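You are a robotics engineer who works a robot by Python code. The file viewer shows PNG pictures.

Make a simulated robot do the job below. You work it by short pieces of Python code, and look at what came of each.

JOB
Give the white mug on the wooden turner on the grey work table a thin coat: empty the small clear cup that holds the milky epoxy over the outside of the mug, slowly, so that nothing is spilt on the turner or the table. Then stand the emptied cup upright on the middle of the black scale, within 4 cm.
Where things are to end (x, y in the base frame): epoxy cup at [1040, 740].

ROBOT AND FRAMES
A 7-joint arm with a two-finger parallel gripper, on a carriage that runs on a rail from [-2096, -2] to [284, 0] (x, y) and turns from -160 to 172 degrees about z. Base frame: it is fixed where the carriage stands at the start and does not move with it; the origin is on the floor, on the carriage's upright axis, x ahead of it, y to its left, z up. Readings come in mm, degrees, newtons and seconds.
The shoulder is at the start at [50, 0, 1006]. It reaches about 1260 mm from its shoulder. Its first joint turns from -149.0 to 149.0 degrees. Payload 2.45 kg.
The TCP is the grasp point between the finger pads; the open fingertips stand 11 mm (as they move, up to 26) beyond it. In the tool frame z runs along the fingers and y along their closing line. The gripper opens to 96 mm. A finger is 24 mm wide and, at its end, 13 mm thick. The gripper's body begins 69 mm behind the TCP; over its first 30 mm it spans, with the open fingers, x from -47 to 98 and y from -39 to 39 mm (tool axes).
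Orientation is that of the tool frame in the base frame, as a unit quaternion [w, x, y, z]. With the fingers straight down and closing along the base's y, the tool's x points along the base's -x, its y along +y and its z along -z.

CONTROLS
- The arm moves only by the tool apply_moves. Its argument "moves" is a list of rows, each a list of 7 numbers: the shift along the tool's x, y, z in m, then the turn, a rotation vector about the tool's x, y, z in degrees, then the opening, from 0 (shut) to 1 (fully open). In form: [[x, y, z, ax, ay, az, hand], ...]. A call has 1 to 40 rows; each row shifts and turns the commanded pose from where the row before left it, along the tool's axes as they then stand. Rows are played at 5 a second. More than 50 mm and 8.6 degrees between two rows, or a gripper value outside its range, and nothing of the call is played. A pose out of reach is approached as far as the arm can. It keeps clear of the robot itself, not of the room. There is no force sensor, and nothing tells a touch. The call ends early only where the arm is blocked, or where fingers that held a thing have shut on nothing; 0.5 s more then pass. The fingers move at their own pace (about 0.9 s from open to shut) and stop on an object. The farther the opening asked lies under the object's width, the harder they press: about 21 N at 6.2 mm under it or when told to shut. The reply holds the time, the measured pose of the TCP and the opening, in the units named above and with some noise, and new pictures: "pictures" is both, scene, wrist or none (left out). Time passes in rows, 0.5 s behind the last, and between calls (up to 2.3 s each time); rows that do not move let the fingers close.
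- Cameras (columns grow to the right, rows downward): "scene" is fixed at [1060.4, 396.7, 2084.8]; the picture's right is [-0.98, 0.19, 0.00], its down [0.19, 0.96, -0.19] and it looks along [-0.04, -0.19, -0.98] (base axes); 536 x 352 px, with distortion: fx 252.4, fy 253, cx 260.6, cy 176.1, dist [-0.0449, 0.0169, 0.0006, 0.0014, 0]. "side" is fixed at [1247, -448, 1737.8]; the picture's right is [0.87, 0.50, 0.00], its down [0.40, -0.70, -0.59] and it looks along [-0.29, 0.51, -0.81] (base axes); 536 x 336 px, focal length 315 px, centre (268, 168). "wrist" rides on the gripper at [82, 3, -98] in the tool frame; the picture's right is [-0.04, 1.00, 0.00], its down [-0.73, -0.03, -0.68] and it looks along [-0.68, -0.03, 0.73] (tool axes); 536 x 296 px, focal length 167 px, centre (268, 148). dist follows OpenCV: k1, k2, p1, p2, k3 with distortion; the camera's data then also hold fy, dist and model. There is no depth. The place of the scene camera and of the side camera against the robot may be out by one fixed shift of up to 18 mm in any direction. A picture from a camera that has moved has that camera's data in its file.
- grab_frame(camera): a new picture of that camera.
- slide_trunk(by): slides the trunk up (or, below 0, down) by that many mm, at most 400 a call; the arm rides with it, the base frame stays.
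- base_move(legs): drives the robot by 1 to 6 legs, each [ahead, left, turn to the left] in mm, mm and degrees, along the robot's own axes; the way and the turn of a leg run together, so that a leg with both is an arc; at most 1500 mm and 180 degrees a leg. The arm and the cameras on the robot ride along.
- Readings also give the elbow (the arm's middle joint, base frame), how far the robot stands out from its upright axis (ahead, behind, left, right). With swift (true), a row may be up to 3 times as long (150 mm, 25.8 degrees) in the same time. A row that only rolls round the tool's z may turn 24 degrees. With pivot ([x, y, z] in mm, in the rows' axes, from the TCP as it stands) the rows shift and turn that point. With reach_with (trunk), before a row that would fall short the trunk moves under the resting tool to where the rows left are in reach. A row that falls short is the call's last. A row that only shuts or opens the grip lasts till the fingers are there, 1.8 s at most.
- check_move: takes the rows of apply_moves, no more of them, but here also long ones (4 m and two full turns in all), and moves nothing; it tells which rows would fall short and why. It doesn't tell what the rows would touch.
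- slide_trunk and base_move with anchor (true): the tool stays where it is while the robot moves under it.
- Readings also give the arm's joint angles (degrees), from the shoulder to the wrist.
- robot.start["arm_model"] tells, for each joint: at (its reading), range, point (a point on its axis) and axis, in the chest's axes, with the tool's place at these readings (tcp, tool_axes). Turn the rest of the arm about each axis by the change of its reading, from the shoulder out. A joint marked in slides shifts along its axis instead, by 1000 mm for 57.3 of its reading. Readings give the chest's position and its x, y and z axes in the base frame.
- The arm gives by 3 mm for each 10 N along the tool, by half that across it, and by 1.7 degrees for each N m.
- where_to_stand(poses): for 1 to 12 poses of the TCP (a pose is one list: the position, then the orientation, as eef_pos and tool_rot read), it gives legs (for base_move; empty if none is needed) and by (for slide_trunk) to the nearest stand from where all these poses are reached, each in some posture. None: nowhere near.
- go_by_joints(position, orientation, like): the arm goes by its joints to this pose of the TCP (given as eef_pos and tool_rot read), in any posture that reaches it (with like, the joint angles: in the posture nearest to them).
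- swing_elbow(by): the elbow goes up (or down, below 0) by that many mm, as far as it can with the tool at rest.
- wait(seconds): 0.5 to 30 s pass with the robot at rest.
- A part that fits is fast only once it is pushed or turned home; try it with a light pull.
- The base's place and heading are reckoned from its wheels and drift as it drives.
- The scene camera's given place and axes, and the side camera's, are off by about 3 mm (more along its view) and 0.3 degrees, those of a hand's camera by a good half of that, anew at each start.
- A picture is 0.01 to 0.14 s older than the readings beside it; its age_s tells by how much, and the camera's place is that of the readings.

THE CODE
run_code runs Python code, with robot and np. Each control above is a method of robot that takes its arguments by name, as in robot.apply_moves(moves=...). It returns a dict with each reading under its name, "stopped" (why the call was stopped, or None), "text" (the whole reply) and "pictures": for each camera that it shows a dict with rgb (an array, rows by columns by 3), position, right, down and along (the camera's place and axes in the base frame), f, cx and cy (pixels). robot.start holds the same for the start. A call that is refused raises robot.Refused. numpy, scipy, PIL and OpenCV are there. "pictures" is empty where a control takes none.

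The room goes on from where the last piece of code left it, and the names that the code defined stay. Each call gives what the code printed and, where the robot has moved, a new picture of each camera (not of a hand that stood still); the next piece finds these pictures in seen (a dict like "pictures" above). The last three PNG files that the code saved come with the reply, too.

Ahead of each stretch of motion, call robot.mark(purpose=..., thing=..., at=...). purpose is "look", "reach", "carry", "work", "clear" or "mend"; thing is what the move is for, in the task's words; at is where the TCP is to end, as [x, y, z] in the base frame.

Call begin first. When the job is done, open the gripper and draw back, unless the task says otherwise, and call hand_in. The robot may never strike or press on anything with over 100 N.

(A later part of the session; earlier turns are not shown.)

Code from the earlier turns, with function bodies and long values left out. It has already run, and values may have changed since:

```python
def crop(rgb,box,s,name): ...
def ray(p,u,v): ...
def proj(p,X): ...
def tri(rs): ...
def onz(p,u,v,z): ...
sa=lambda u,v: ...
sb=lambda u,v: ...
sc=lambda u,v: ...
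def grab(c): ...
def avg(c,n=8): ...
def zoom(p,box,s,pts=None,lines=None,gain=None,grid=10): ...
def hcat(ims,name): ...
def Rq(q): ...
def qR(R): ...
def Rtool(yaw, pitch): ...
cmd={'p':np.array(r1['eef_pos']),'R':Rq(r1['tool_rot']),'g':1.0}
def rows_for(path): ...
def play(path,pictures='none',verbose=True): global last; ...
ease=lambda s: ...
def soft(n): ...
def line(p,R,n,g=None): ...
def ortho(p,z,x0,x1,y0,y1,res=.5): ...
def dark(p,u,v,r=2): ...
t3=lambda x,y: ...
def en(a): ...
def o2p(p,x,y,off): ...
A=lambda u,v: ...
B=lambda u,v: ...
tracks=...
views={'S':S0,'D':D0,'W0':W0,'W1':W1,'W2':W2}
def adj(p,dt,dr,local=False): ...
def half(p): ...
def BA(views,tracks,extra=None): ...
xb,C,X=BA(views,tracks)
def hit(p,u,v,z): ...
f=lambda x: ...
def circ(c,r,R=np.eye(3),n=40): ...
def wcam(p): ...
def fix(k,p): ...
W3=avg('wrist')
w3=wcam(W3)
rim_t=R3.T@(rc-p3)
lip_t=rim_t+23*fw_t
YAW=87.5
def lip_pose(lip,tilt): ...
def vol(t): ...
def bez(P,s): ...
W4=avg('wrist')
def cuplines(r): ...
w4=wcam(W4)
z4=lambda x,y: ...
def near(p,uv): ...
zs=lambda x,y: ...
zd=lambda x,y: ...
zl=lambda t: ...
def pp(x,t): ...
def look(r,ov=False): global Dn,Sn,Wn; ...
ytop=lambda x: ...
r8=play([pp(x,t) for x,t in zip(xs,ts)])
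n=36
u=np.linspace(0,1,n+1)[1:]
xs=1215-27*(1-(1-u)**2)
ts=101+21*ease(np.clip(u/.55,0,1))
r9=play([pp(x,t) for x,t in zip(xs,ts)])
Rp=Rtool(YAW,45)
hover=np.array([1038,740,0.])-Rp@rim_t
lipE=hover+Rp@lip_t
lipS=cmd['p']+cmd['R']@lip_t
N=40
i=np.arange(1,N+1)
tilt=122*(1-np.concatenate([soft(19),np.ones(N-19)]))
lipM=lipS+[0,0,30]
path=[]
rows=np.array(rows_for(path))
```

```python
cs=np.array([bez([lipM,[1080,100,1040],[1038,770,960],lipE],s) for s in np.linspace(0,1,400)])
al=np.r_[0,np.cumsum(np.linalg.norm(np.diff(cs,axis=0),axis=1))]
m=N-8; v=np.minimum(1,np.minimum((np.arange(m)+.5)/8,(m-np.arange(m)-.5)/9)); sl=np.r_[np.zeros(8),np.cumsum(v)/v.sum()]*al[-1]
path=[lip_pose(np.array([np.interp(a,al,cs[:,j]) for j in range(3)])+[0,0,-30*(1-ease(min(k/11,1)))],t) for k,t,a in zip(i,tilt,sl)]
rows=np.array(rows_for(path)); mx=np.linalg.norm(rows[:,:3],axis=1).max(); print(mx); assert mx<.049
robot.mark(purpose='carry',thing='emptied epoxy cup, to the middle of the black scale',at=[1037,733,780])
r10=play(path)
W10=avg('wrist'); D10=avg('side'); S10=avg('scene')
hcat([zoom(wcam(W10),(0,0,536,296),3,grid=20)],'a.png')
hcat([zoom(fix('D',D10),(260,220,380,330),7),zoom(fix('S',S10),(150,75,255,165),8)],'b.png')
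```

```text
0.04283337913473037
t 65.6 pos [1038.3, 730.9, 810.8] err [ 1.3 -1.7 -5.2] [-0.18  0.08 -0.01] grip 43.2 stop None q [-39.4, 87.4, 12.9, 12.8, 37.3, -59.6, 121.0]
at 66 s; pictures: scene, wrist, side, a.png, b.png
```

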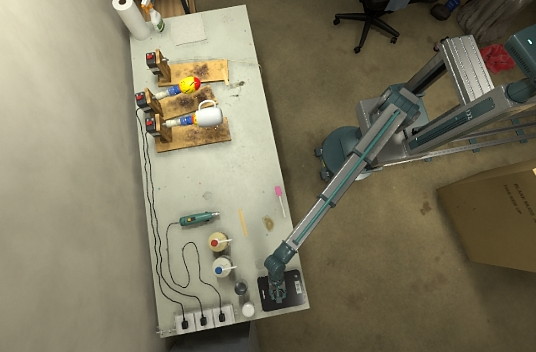

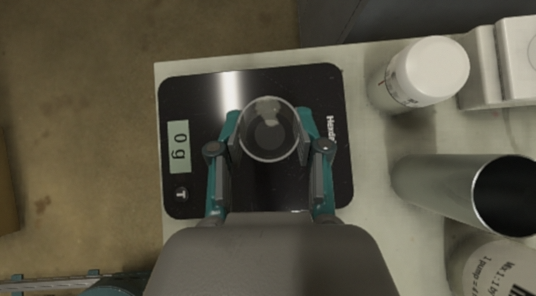

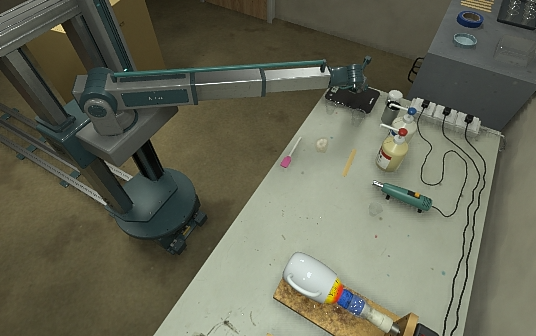

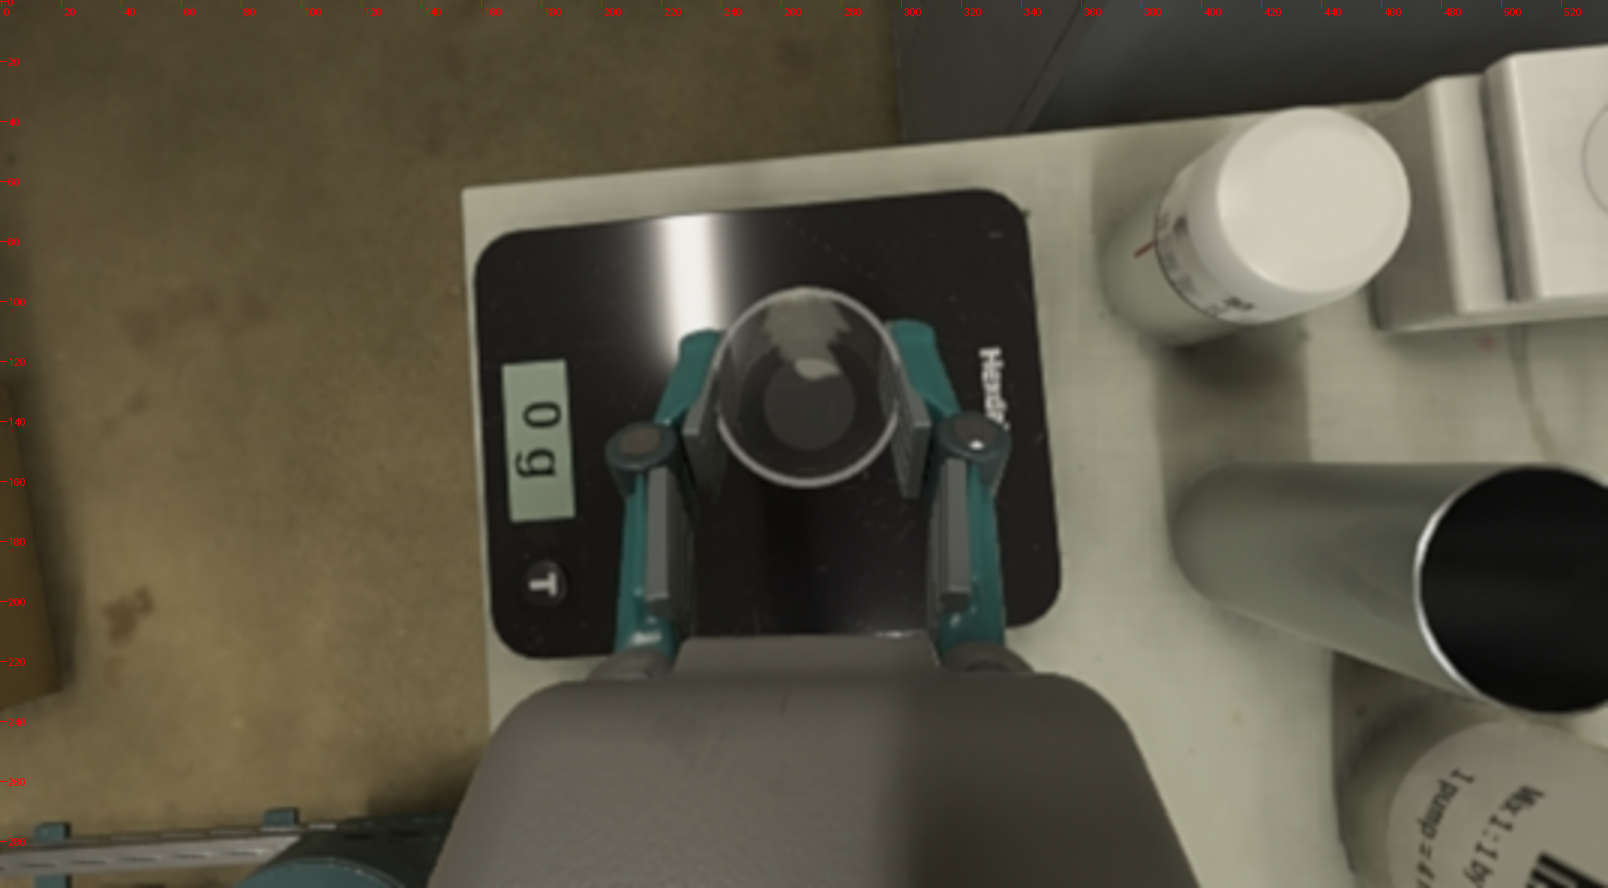

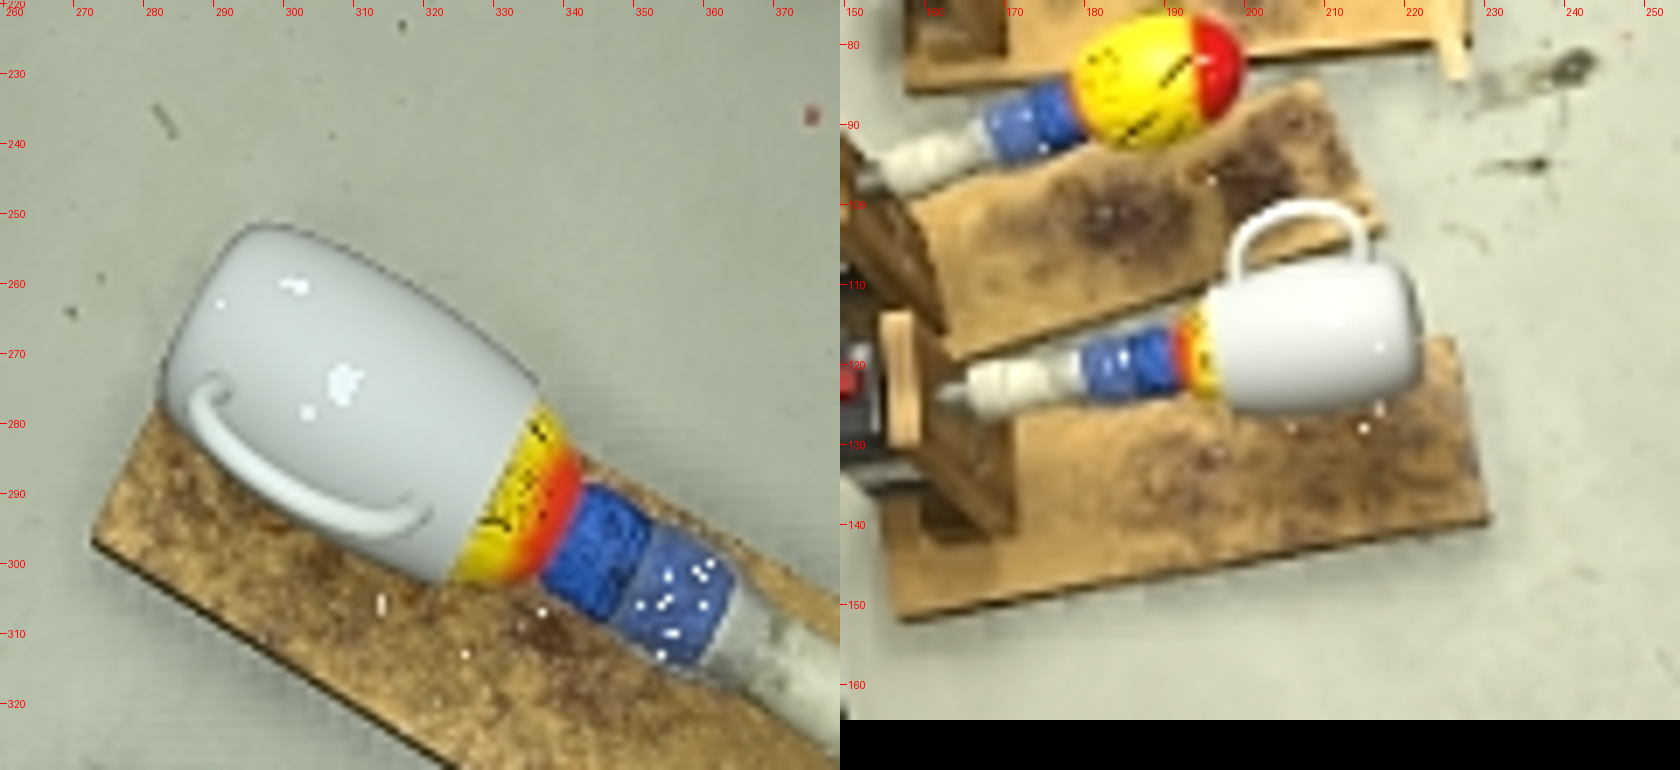

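```python
print(r10['text'])
Wn=avg('wrist'); print(Wn['position'],W10['position'],np.array(r10['eef_pos'])+Rq(r10['tool_rot'])@[82,3,-98],cmd['p']+cmd['R']@[82,3,-98])
views2=dict(views); views2['W10']=Wn; views2['W3']=W3; views2['W4']=W4
tr2=[(o,dict(t)) for o,t in tracks]
for j in (2,3,4,8,9,10):
    tr2[j][1]['W3']=dark(W3,*proj(w3,X[j])[0],3)
for j in (5,6):
    tr2[j][1]['W4']=dark(W4,*proj(w4,X[j])[0],3)
tr2+=[(False,{'S':(295.3,275.5),'D':(330.6,94.2),'W10':t3(545,583)}),(False,{'S':(297.6,286.8),'D':(335,87.7),'W10':t3(538,441)}),(True,{'S':(309.6,307.2),'D':(336,75),'W10':t3(462,189)}),(False,{'S':(262.2,289.6),'D':(372.7,97.4),'W10':t3(990,349)}),(False,{'S':(247.7,310),'D':(395,94.3),'W10':t3(1313,200)})]
xb2,C2,X2=BA(views2,tr2); print(X2[-7:].round(1))
print([onz(C2['W10'],*t3(*q),X2[-4,2]) for q in[(473,232),(1024,185),(1064,622),(494,661)]])
```

```text
clock: 65.6
eef_pos: [1038.3, 730.9, 810.8]
tool_rot: [-0.264, 0.668, 0.639, 0.275]
grip_width: 43.2
joint angles: [-39.4, 87.4, 12.9, 12.8, 37.3, -59.6, 121.0]
elbow: [955.5, 515.2, 967.8]
joints allow a turn about the tool's z of: [50.0, -290.0]
trunk travel left (down, up): [-511.0, 199.0]
robot x, y, heading: [281.0, 1.2, 0.3]
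stands out: [804.0, 2587.0, 757.0, 219.0]
chest position: [280.6, 0.0, 1005.9]
chest axes: [[1.0, 0.0022, 0.0], [-0.0022, 1.0, 0.0], [0.0, 0.0, 1.0]]
[1040.1  720.   938.4] [1040.0375  720.1375  938.4125] [1040.97815487  719.85726027  938.11019357] [1039.47106486  721.16924762  943.27922061]
mount [ 0.3   0.74 -0.18 -0.02 -0.11  0.12] shift [-2.2  6.2 -2.7] table 727.8 +- 1.8 rms 1.29
S [-0.92  1.2   2.77 -0.07 -0.07  0.11]
D [ 0.65 -0.45 -3.19 -0.18 -0.1   0.04]
W0 [ 0.62 -0.21  0.23 -0.17  0.02  0.03]
W1 [-0.01  0.16 -0.19  0.1  -0.01 -0.08]
W2 [ 0.49 -0.13  0.52  0.   -0.12 -0.02]
W10 [-0.05  0.04  0.06  0.01  0.04 -0.03]
W3 [-0.3  -0.19 -0.46 -0.06  0.05  0.02]
W4 [-0.19  0.11  0.06  0.03  0.05 -0.  ]
[[ 934.3   63.8  740.1]
 [1133.2  -87.9  745.4]
 [ 932.6  681.6  749.8]
 [ 932.1  735.9  748.1]
 [ 893.1  850.6  727.7]
 [1108.   756.7  747.7]
 [1193.7  786.   786. ]]
[array([910.9, 820.2, 748.1]), array([1126.1,  818.5,  748.1]), array([1125.4,  653.3,  748.1]), array([910.1, 653.1, 748.1])]
at 66 s; pictures: none, as the robot has not moved
```

```python
cmd['p']=np.array(r10['eef_pos'])
pt=np.array([1035,731.5,783.3])
robot.mark(purpose='carry',thing='emptied epoxy cup, onto the middle of the black scale',at=pt.tolist())
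p_=cmd['p'].copy()
r11=play([(p_+(pt-p_)*s,cmd['R'],cmd['g']) for s in(.12,.35,.58,.76,.88,.95,1)])
W11=avg('wrist'); print(W11['position'])
hcat([zoom(wcam(W11),(120,30,420,250),5,grid=20)],'a.png')
```

```text
t 67.8 pos [1032.7, 732.9, 784.1] err [-2.3  1.4  0.8] [-0.18  0.08 -0.01] grip 43.2 stop None q [-39.7, 85.7, 12.9, 12.8, 37.9, -58.2, 119.9]
[1034.7    720.625  912.55 ]
at 68 s; pictures: scene, wrist, side, a.png
```

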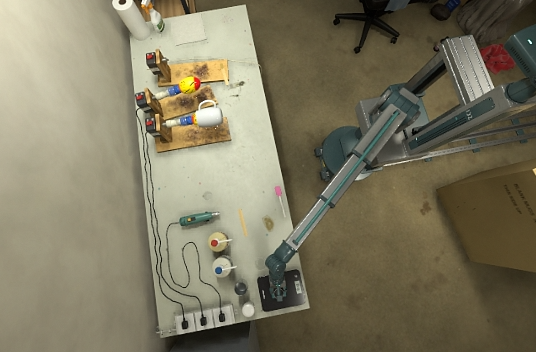

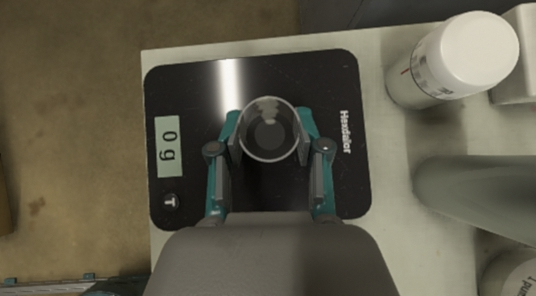

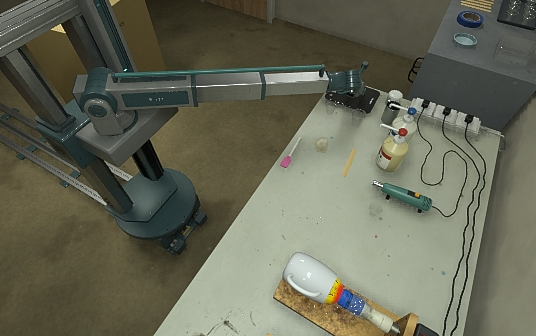

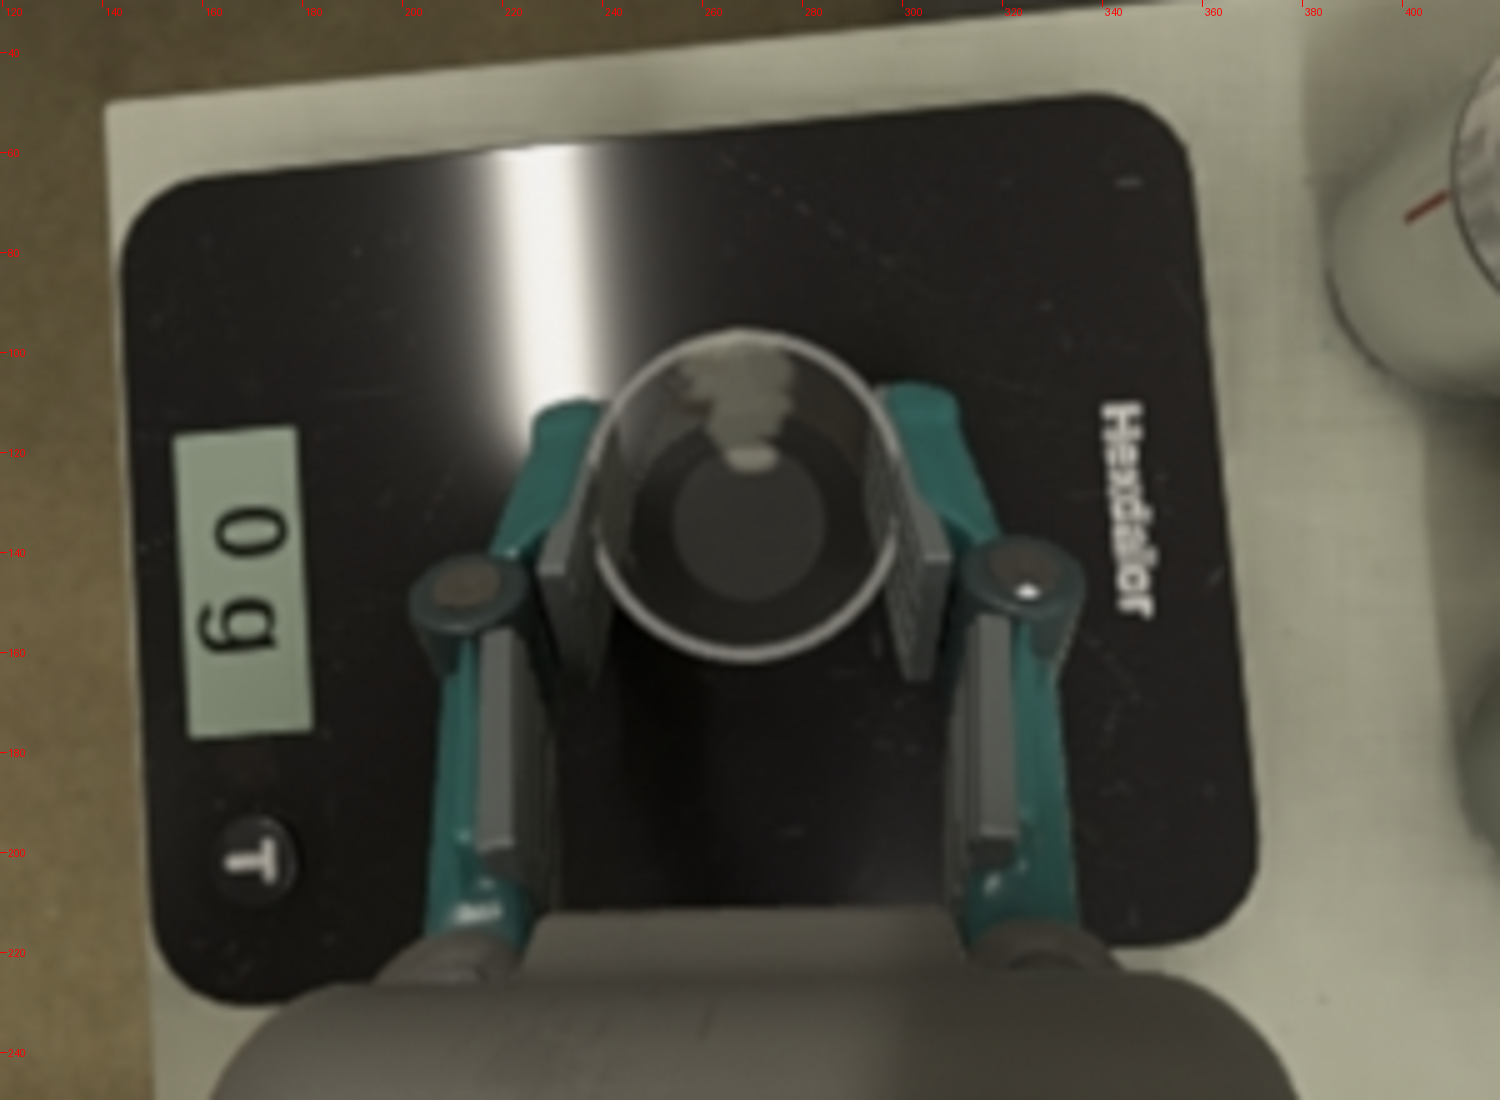

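```python
p_=cmd['p']+[0,0,-1.6]; R_=cmd['R']
r12=play([(p_+[0,0,.6],R_,cmd['g']),(p_,R_,cmd['g'])])
W12=avg('wrist',4)
end=p_+np.array([-3,-65,125])
robot.mark(purpose='clear',thing='emptied epoxy cup on the black scale',at=end.round().tolist())
path=[(p_,R_,g) for g in(.48,.54,.62,.72,.8)]+[(bez([p_,p_+[0,-8,60],end],s),R_,min(1,.85+.05*k)) for k,s in enumerate(soft(9))]
r13=play(path)
W13=avg('wrist'); S13=avg('scene'); D13=avg('side')
hcat([zoom(wcam(W12),(120,30,420,250),3,grid=20),zoom(wcam(W13),(170,10,370,200),4,grid=20)],'a.png')
hcat([zoom(C['D'],(240,60,536,336),3,grid=0),zoom(fix('D',D13),(240,60,536,336),3,grid=0)],'b.png')
hcat([zoom(C['S'],(125,30,325,345),4,grid=0),zoom(fix('S',S13),(125,30,325,345),4,grid=0)],'c.png')
```

```text
t 68.7 pos [1033.5, 733.2, 782.1] err [-1.5  1.7  0.4] [-0.18  0.08 -0.01] grip 43.2 stop None q [-39.6, 85.6, 12.9, 12.8, 37.9, -58.1, 119.9]
t 73.1 pos [1030.8, 667.2, 907.2] err [-1.2  0.7  0.5] [-0.07  0.03 -0.12] grip 95.4 stop None q [-36.5, 93.6, 11.6, 11.6, 36.6, -66.3, 122.5]
at 73 s; pictures: scene, wrist, side, a.png, b.png, c.png
```

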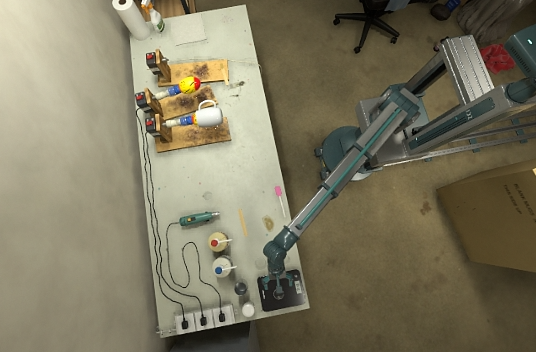

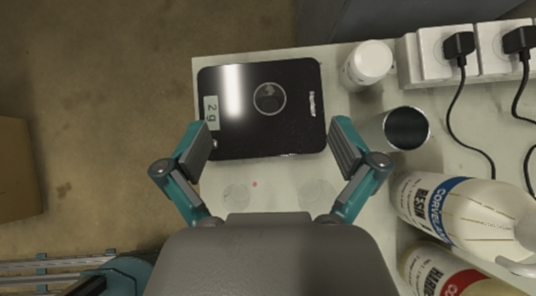

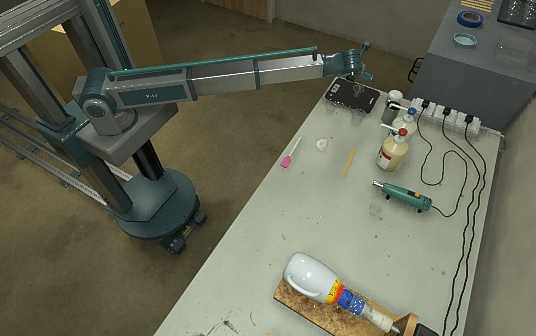

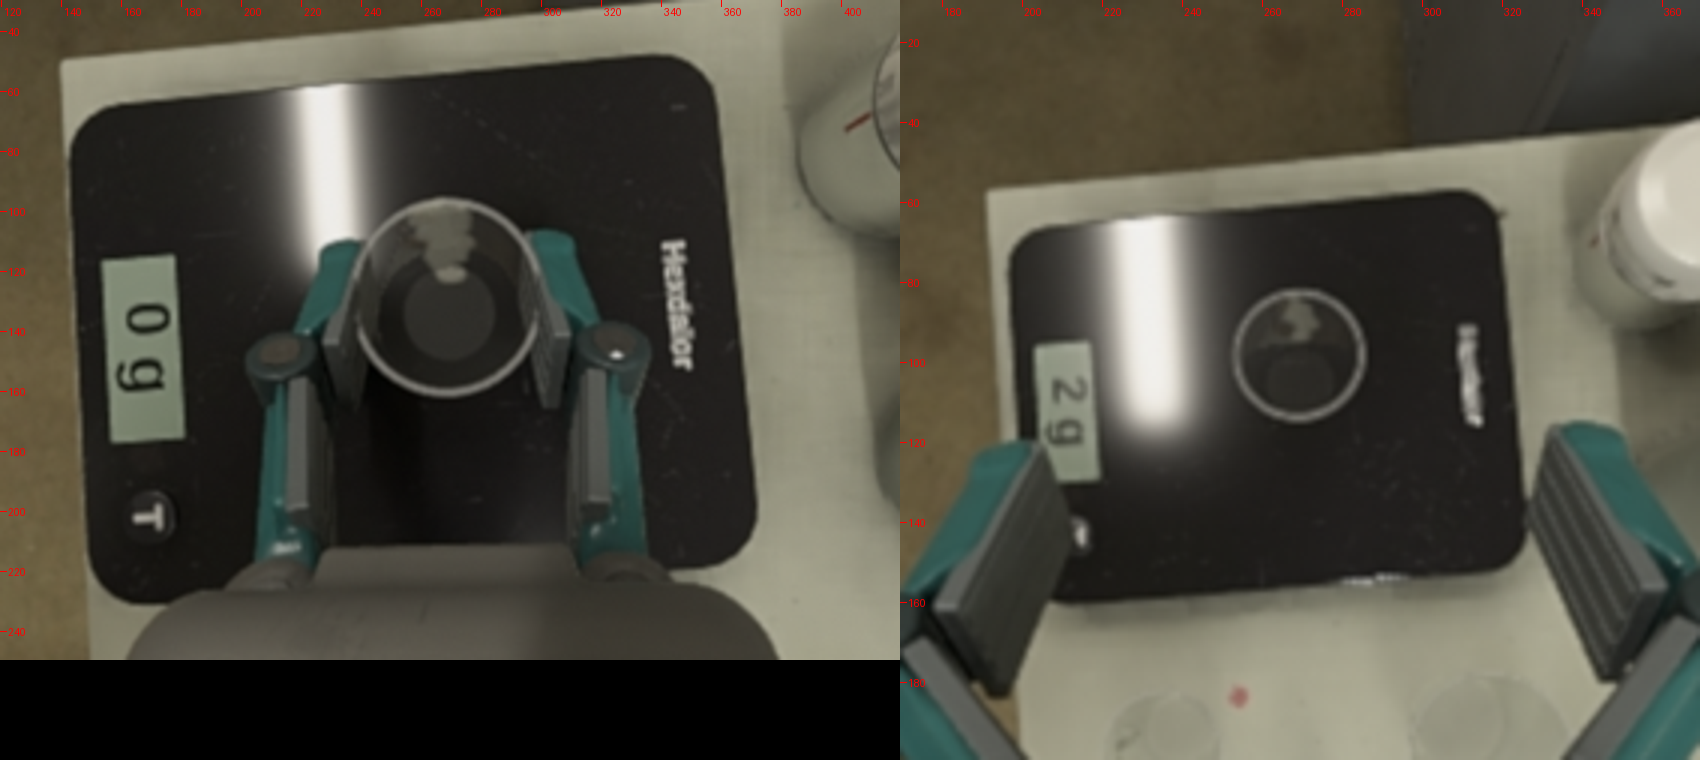

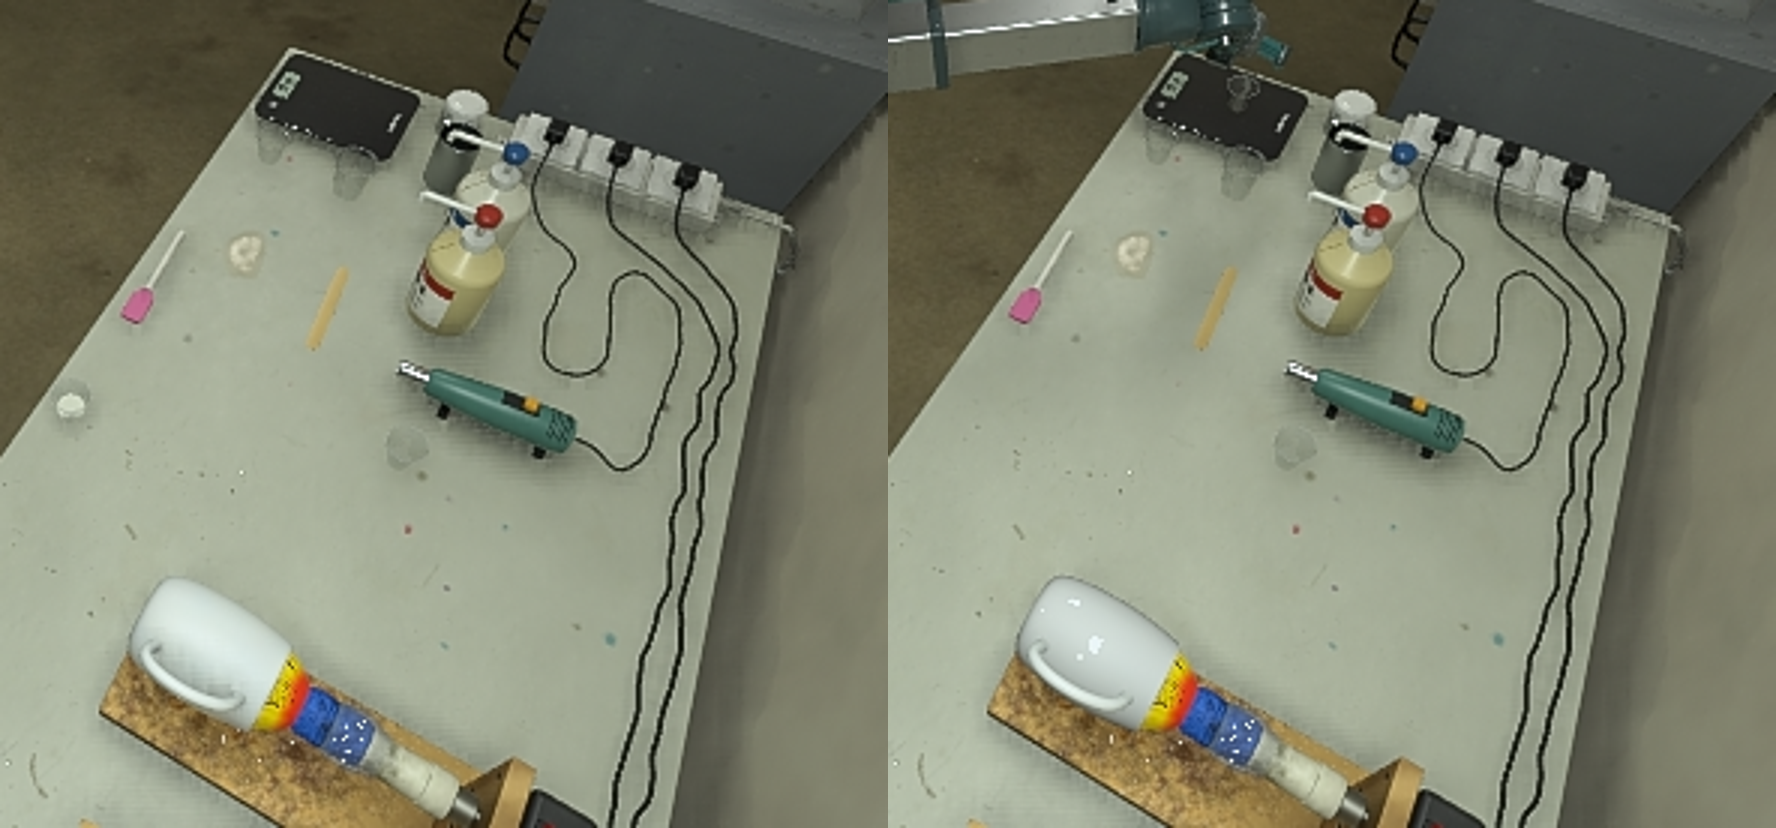

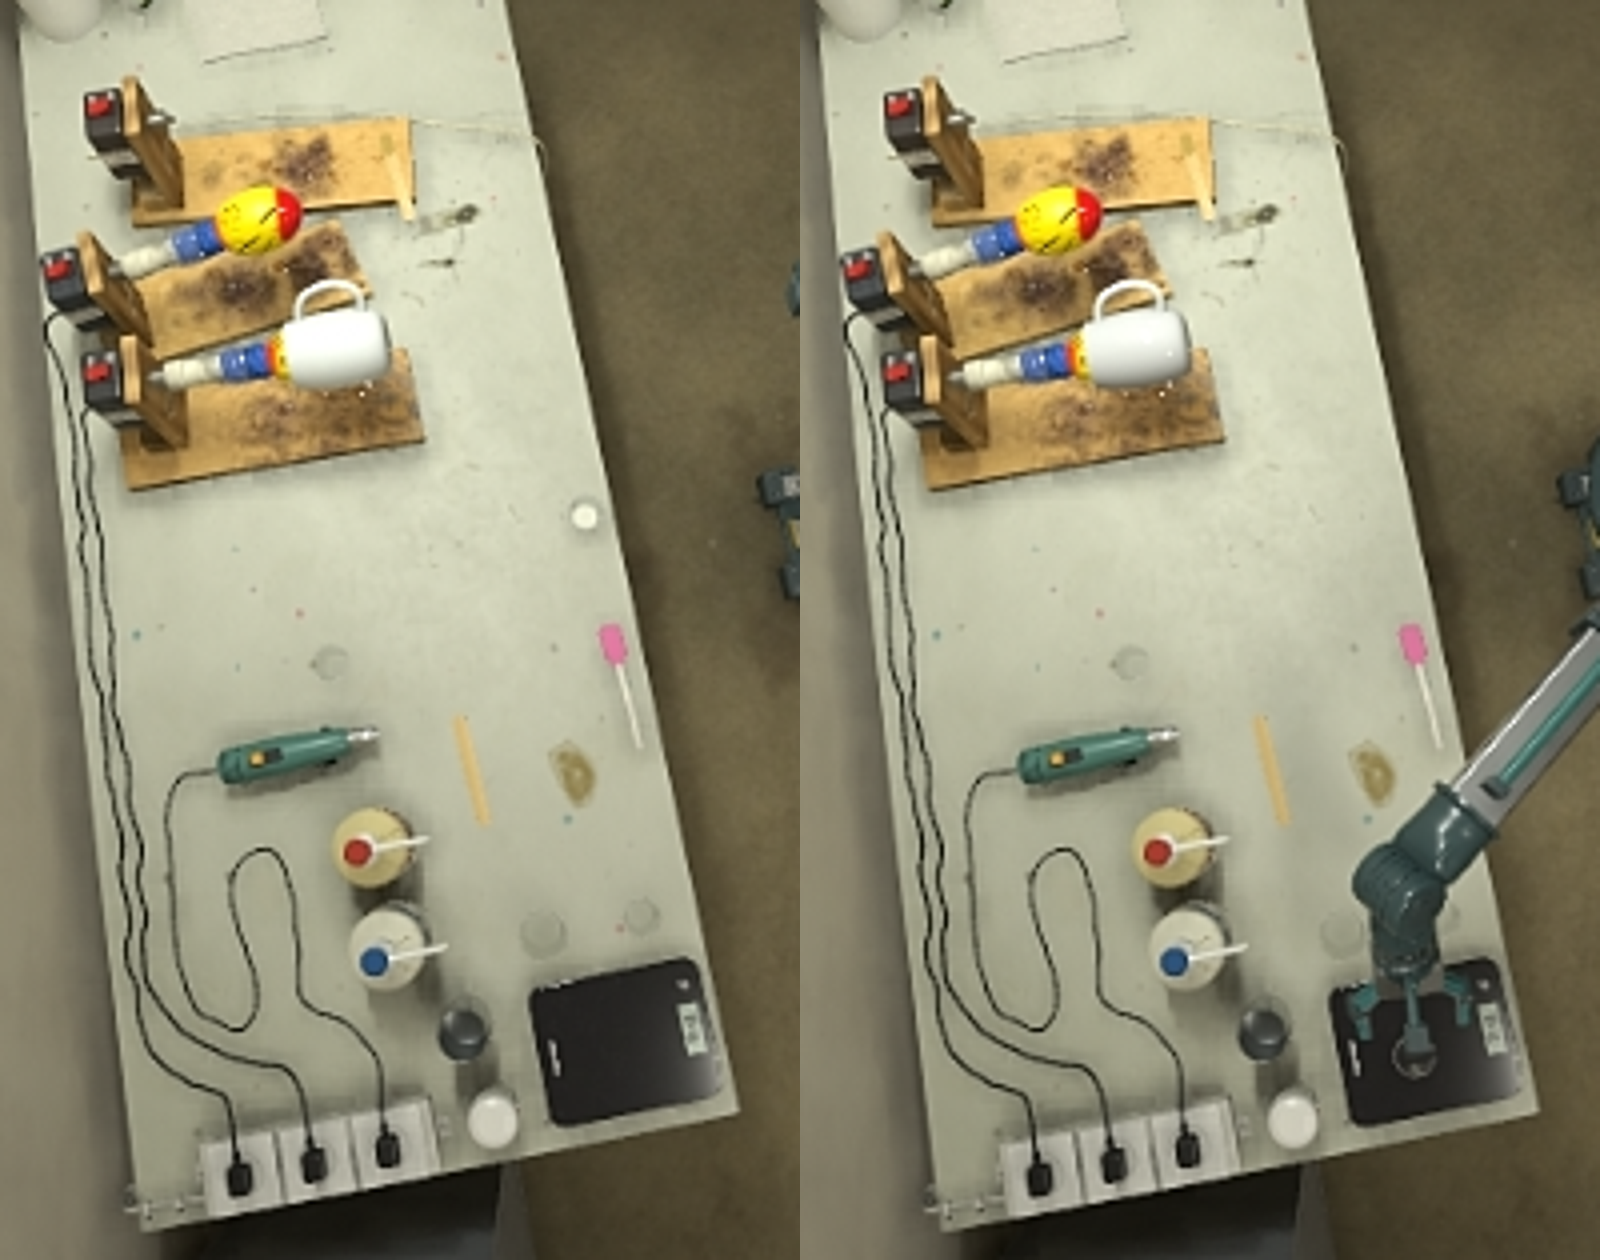

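```python
c=onz(wcam(W13),170+(1299-900)/4-.5,10+355/4-.5,788); print(c,np.hypot(c[0]-1040,c[1]-740),np.hypot(c[0]-1018,c[1]-736))
```

```text
[1034.4  739.6  788. ] 5.614267539047187 16.790473489452378
at 73 s; pictures: none, as the robot has not moved
```

Request:
hand_in()

```text
Handed in.
```

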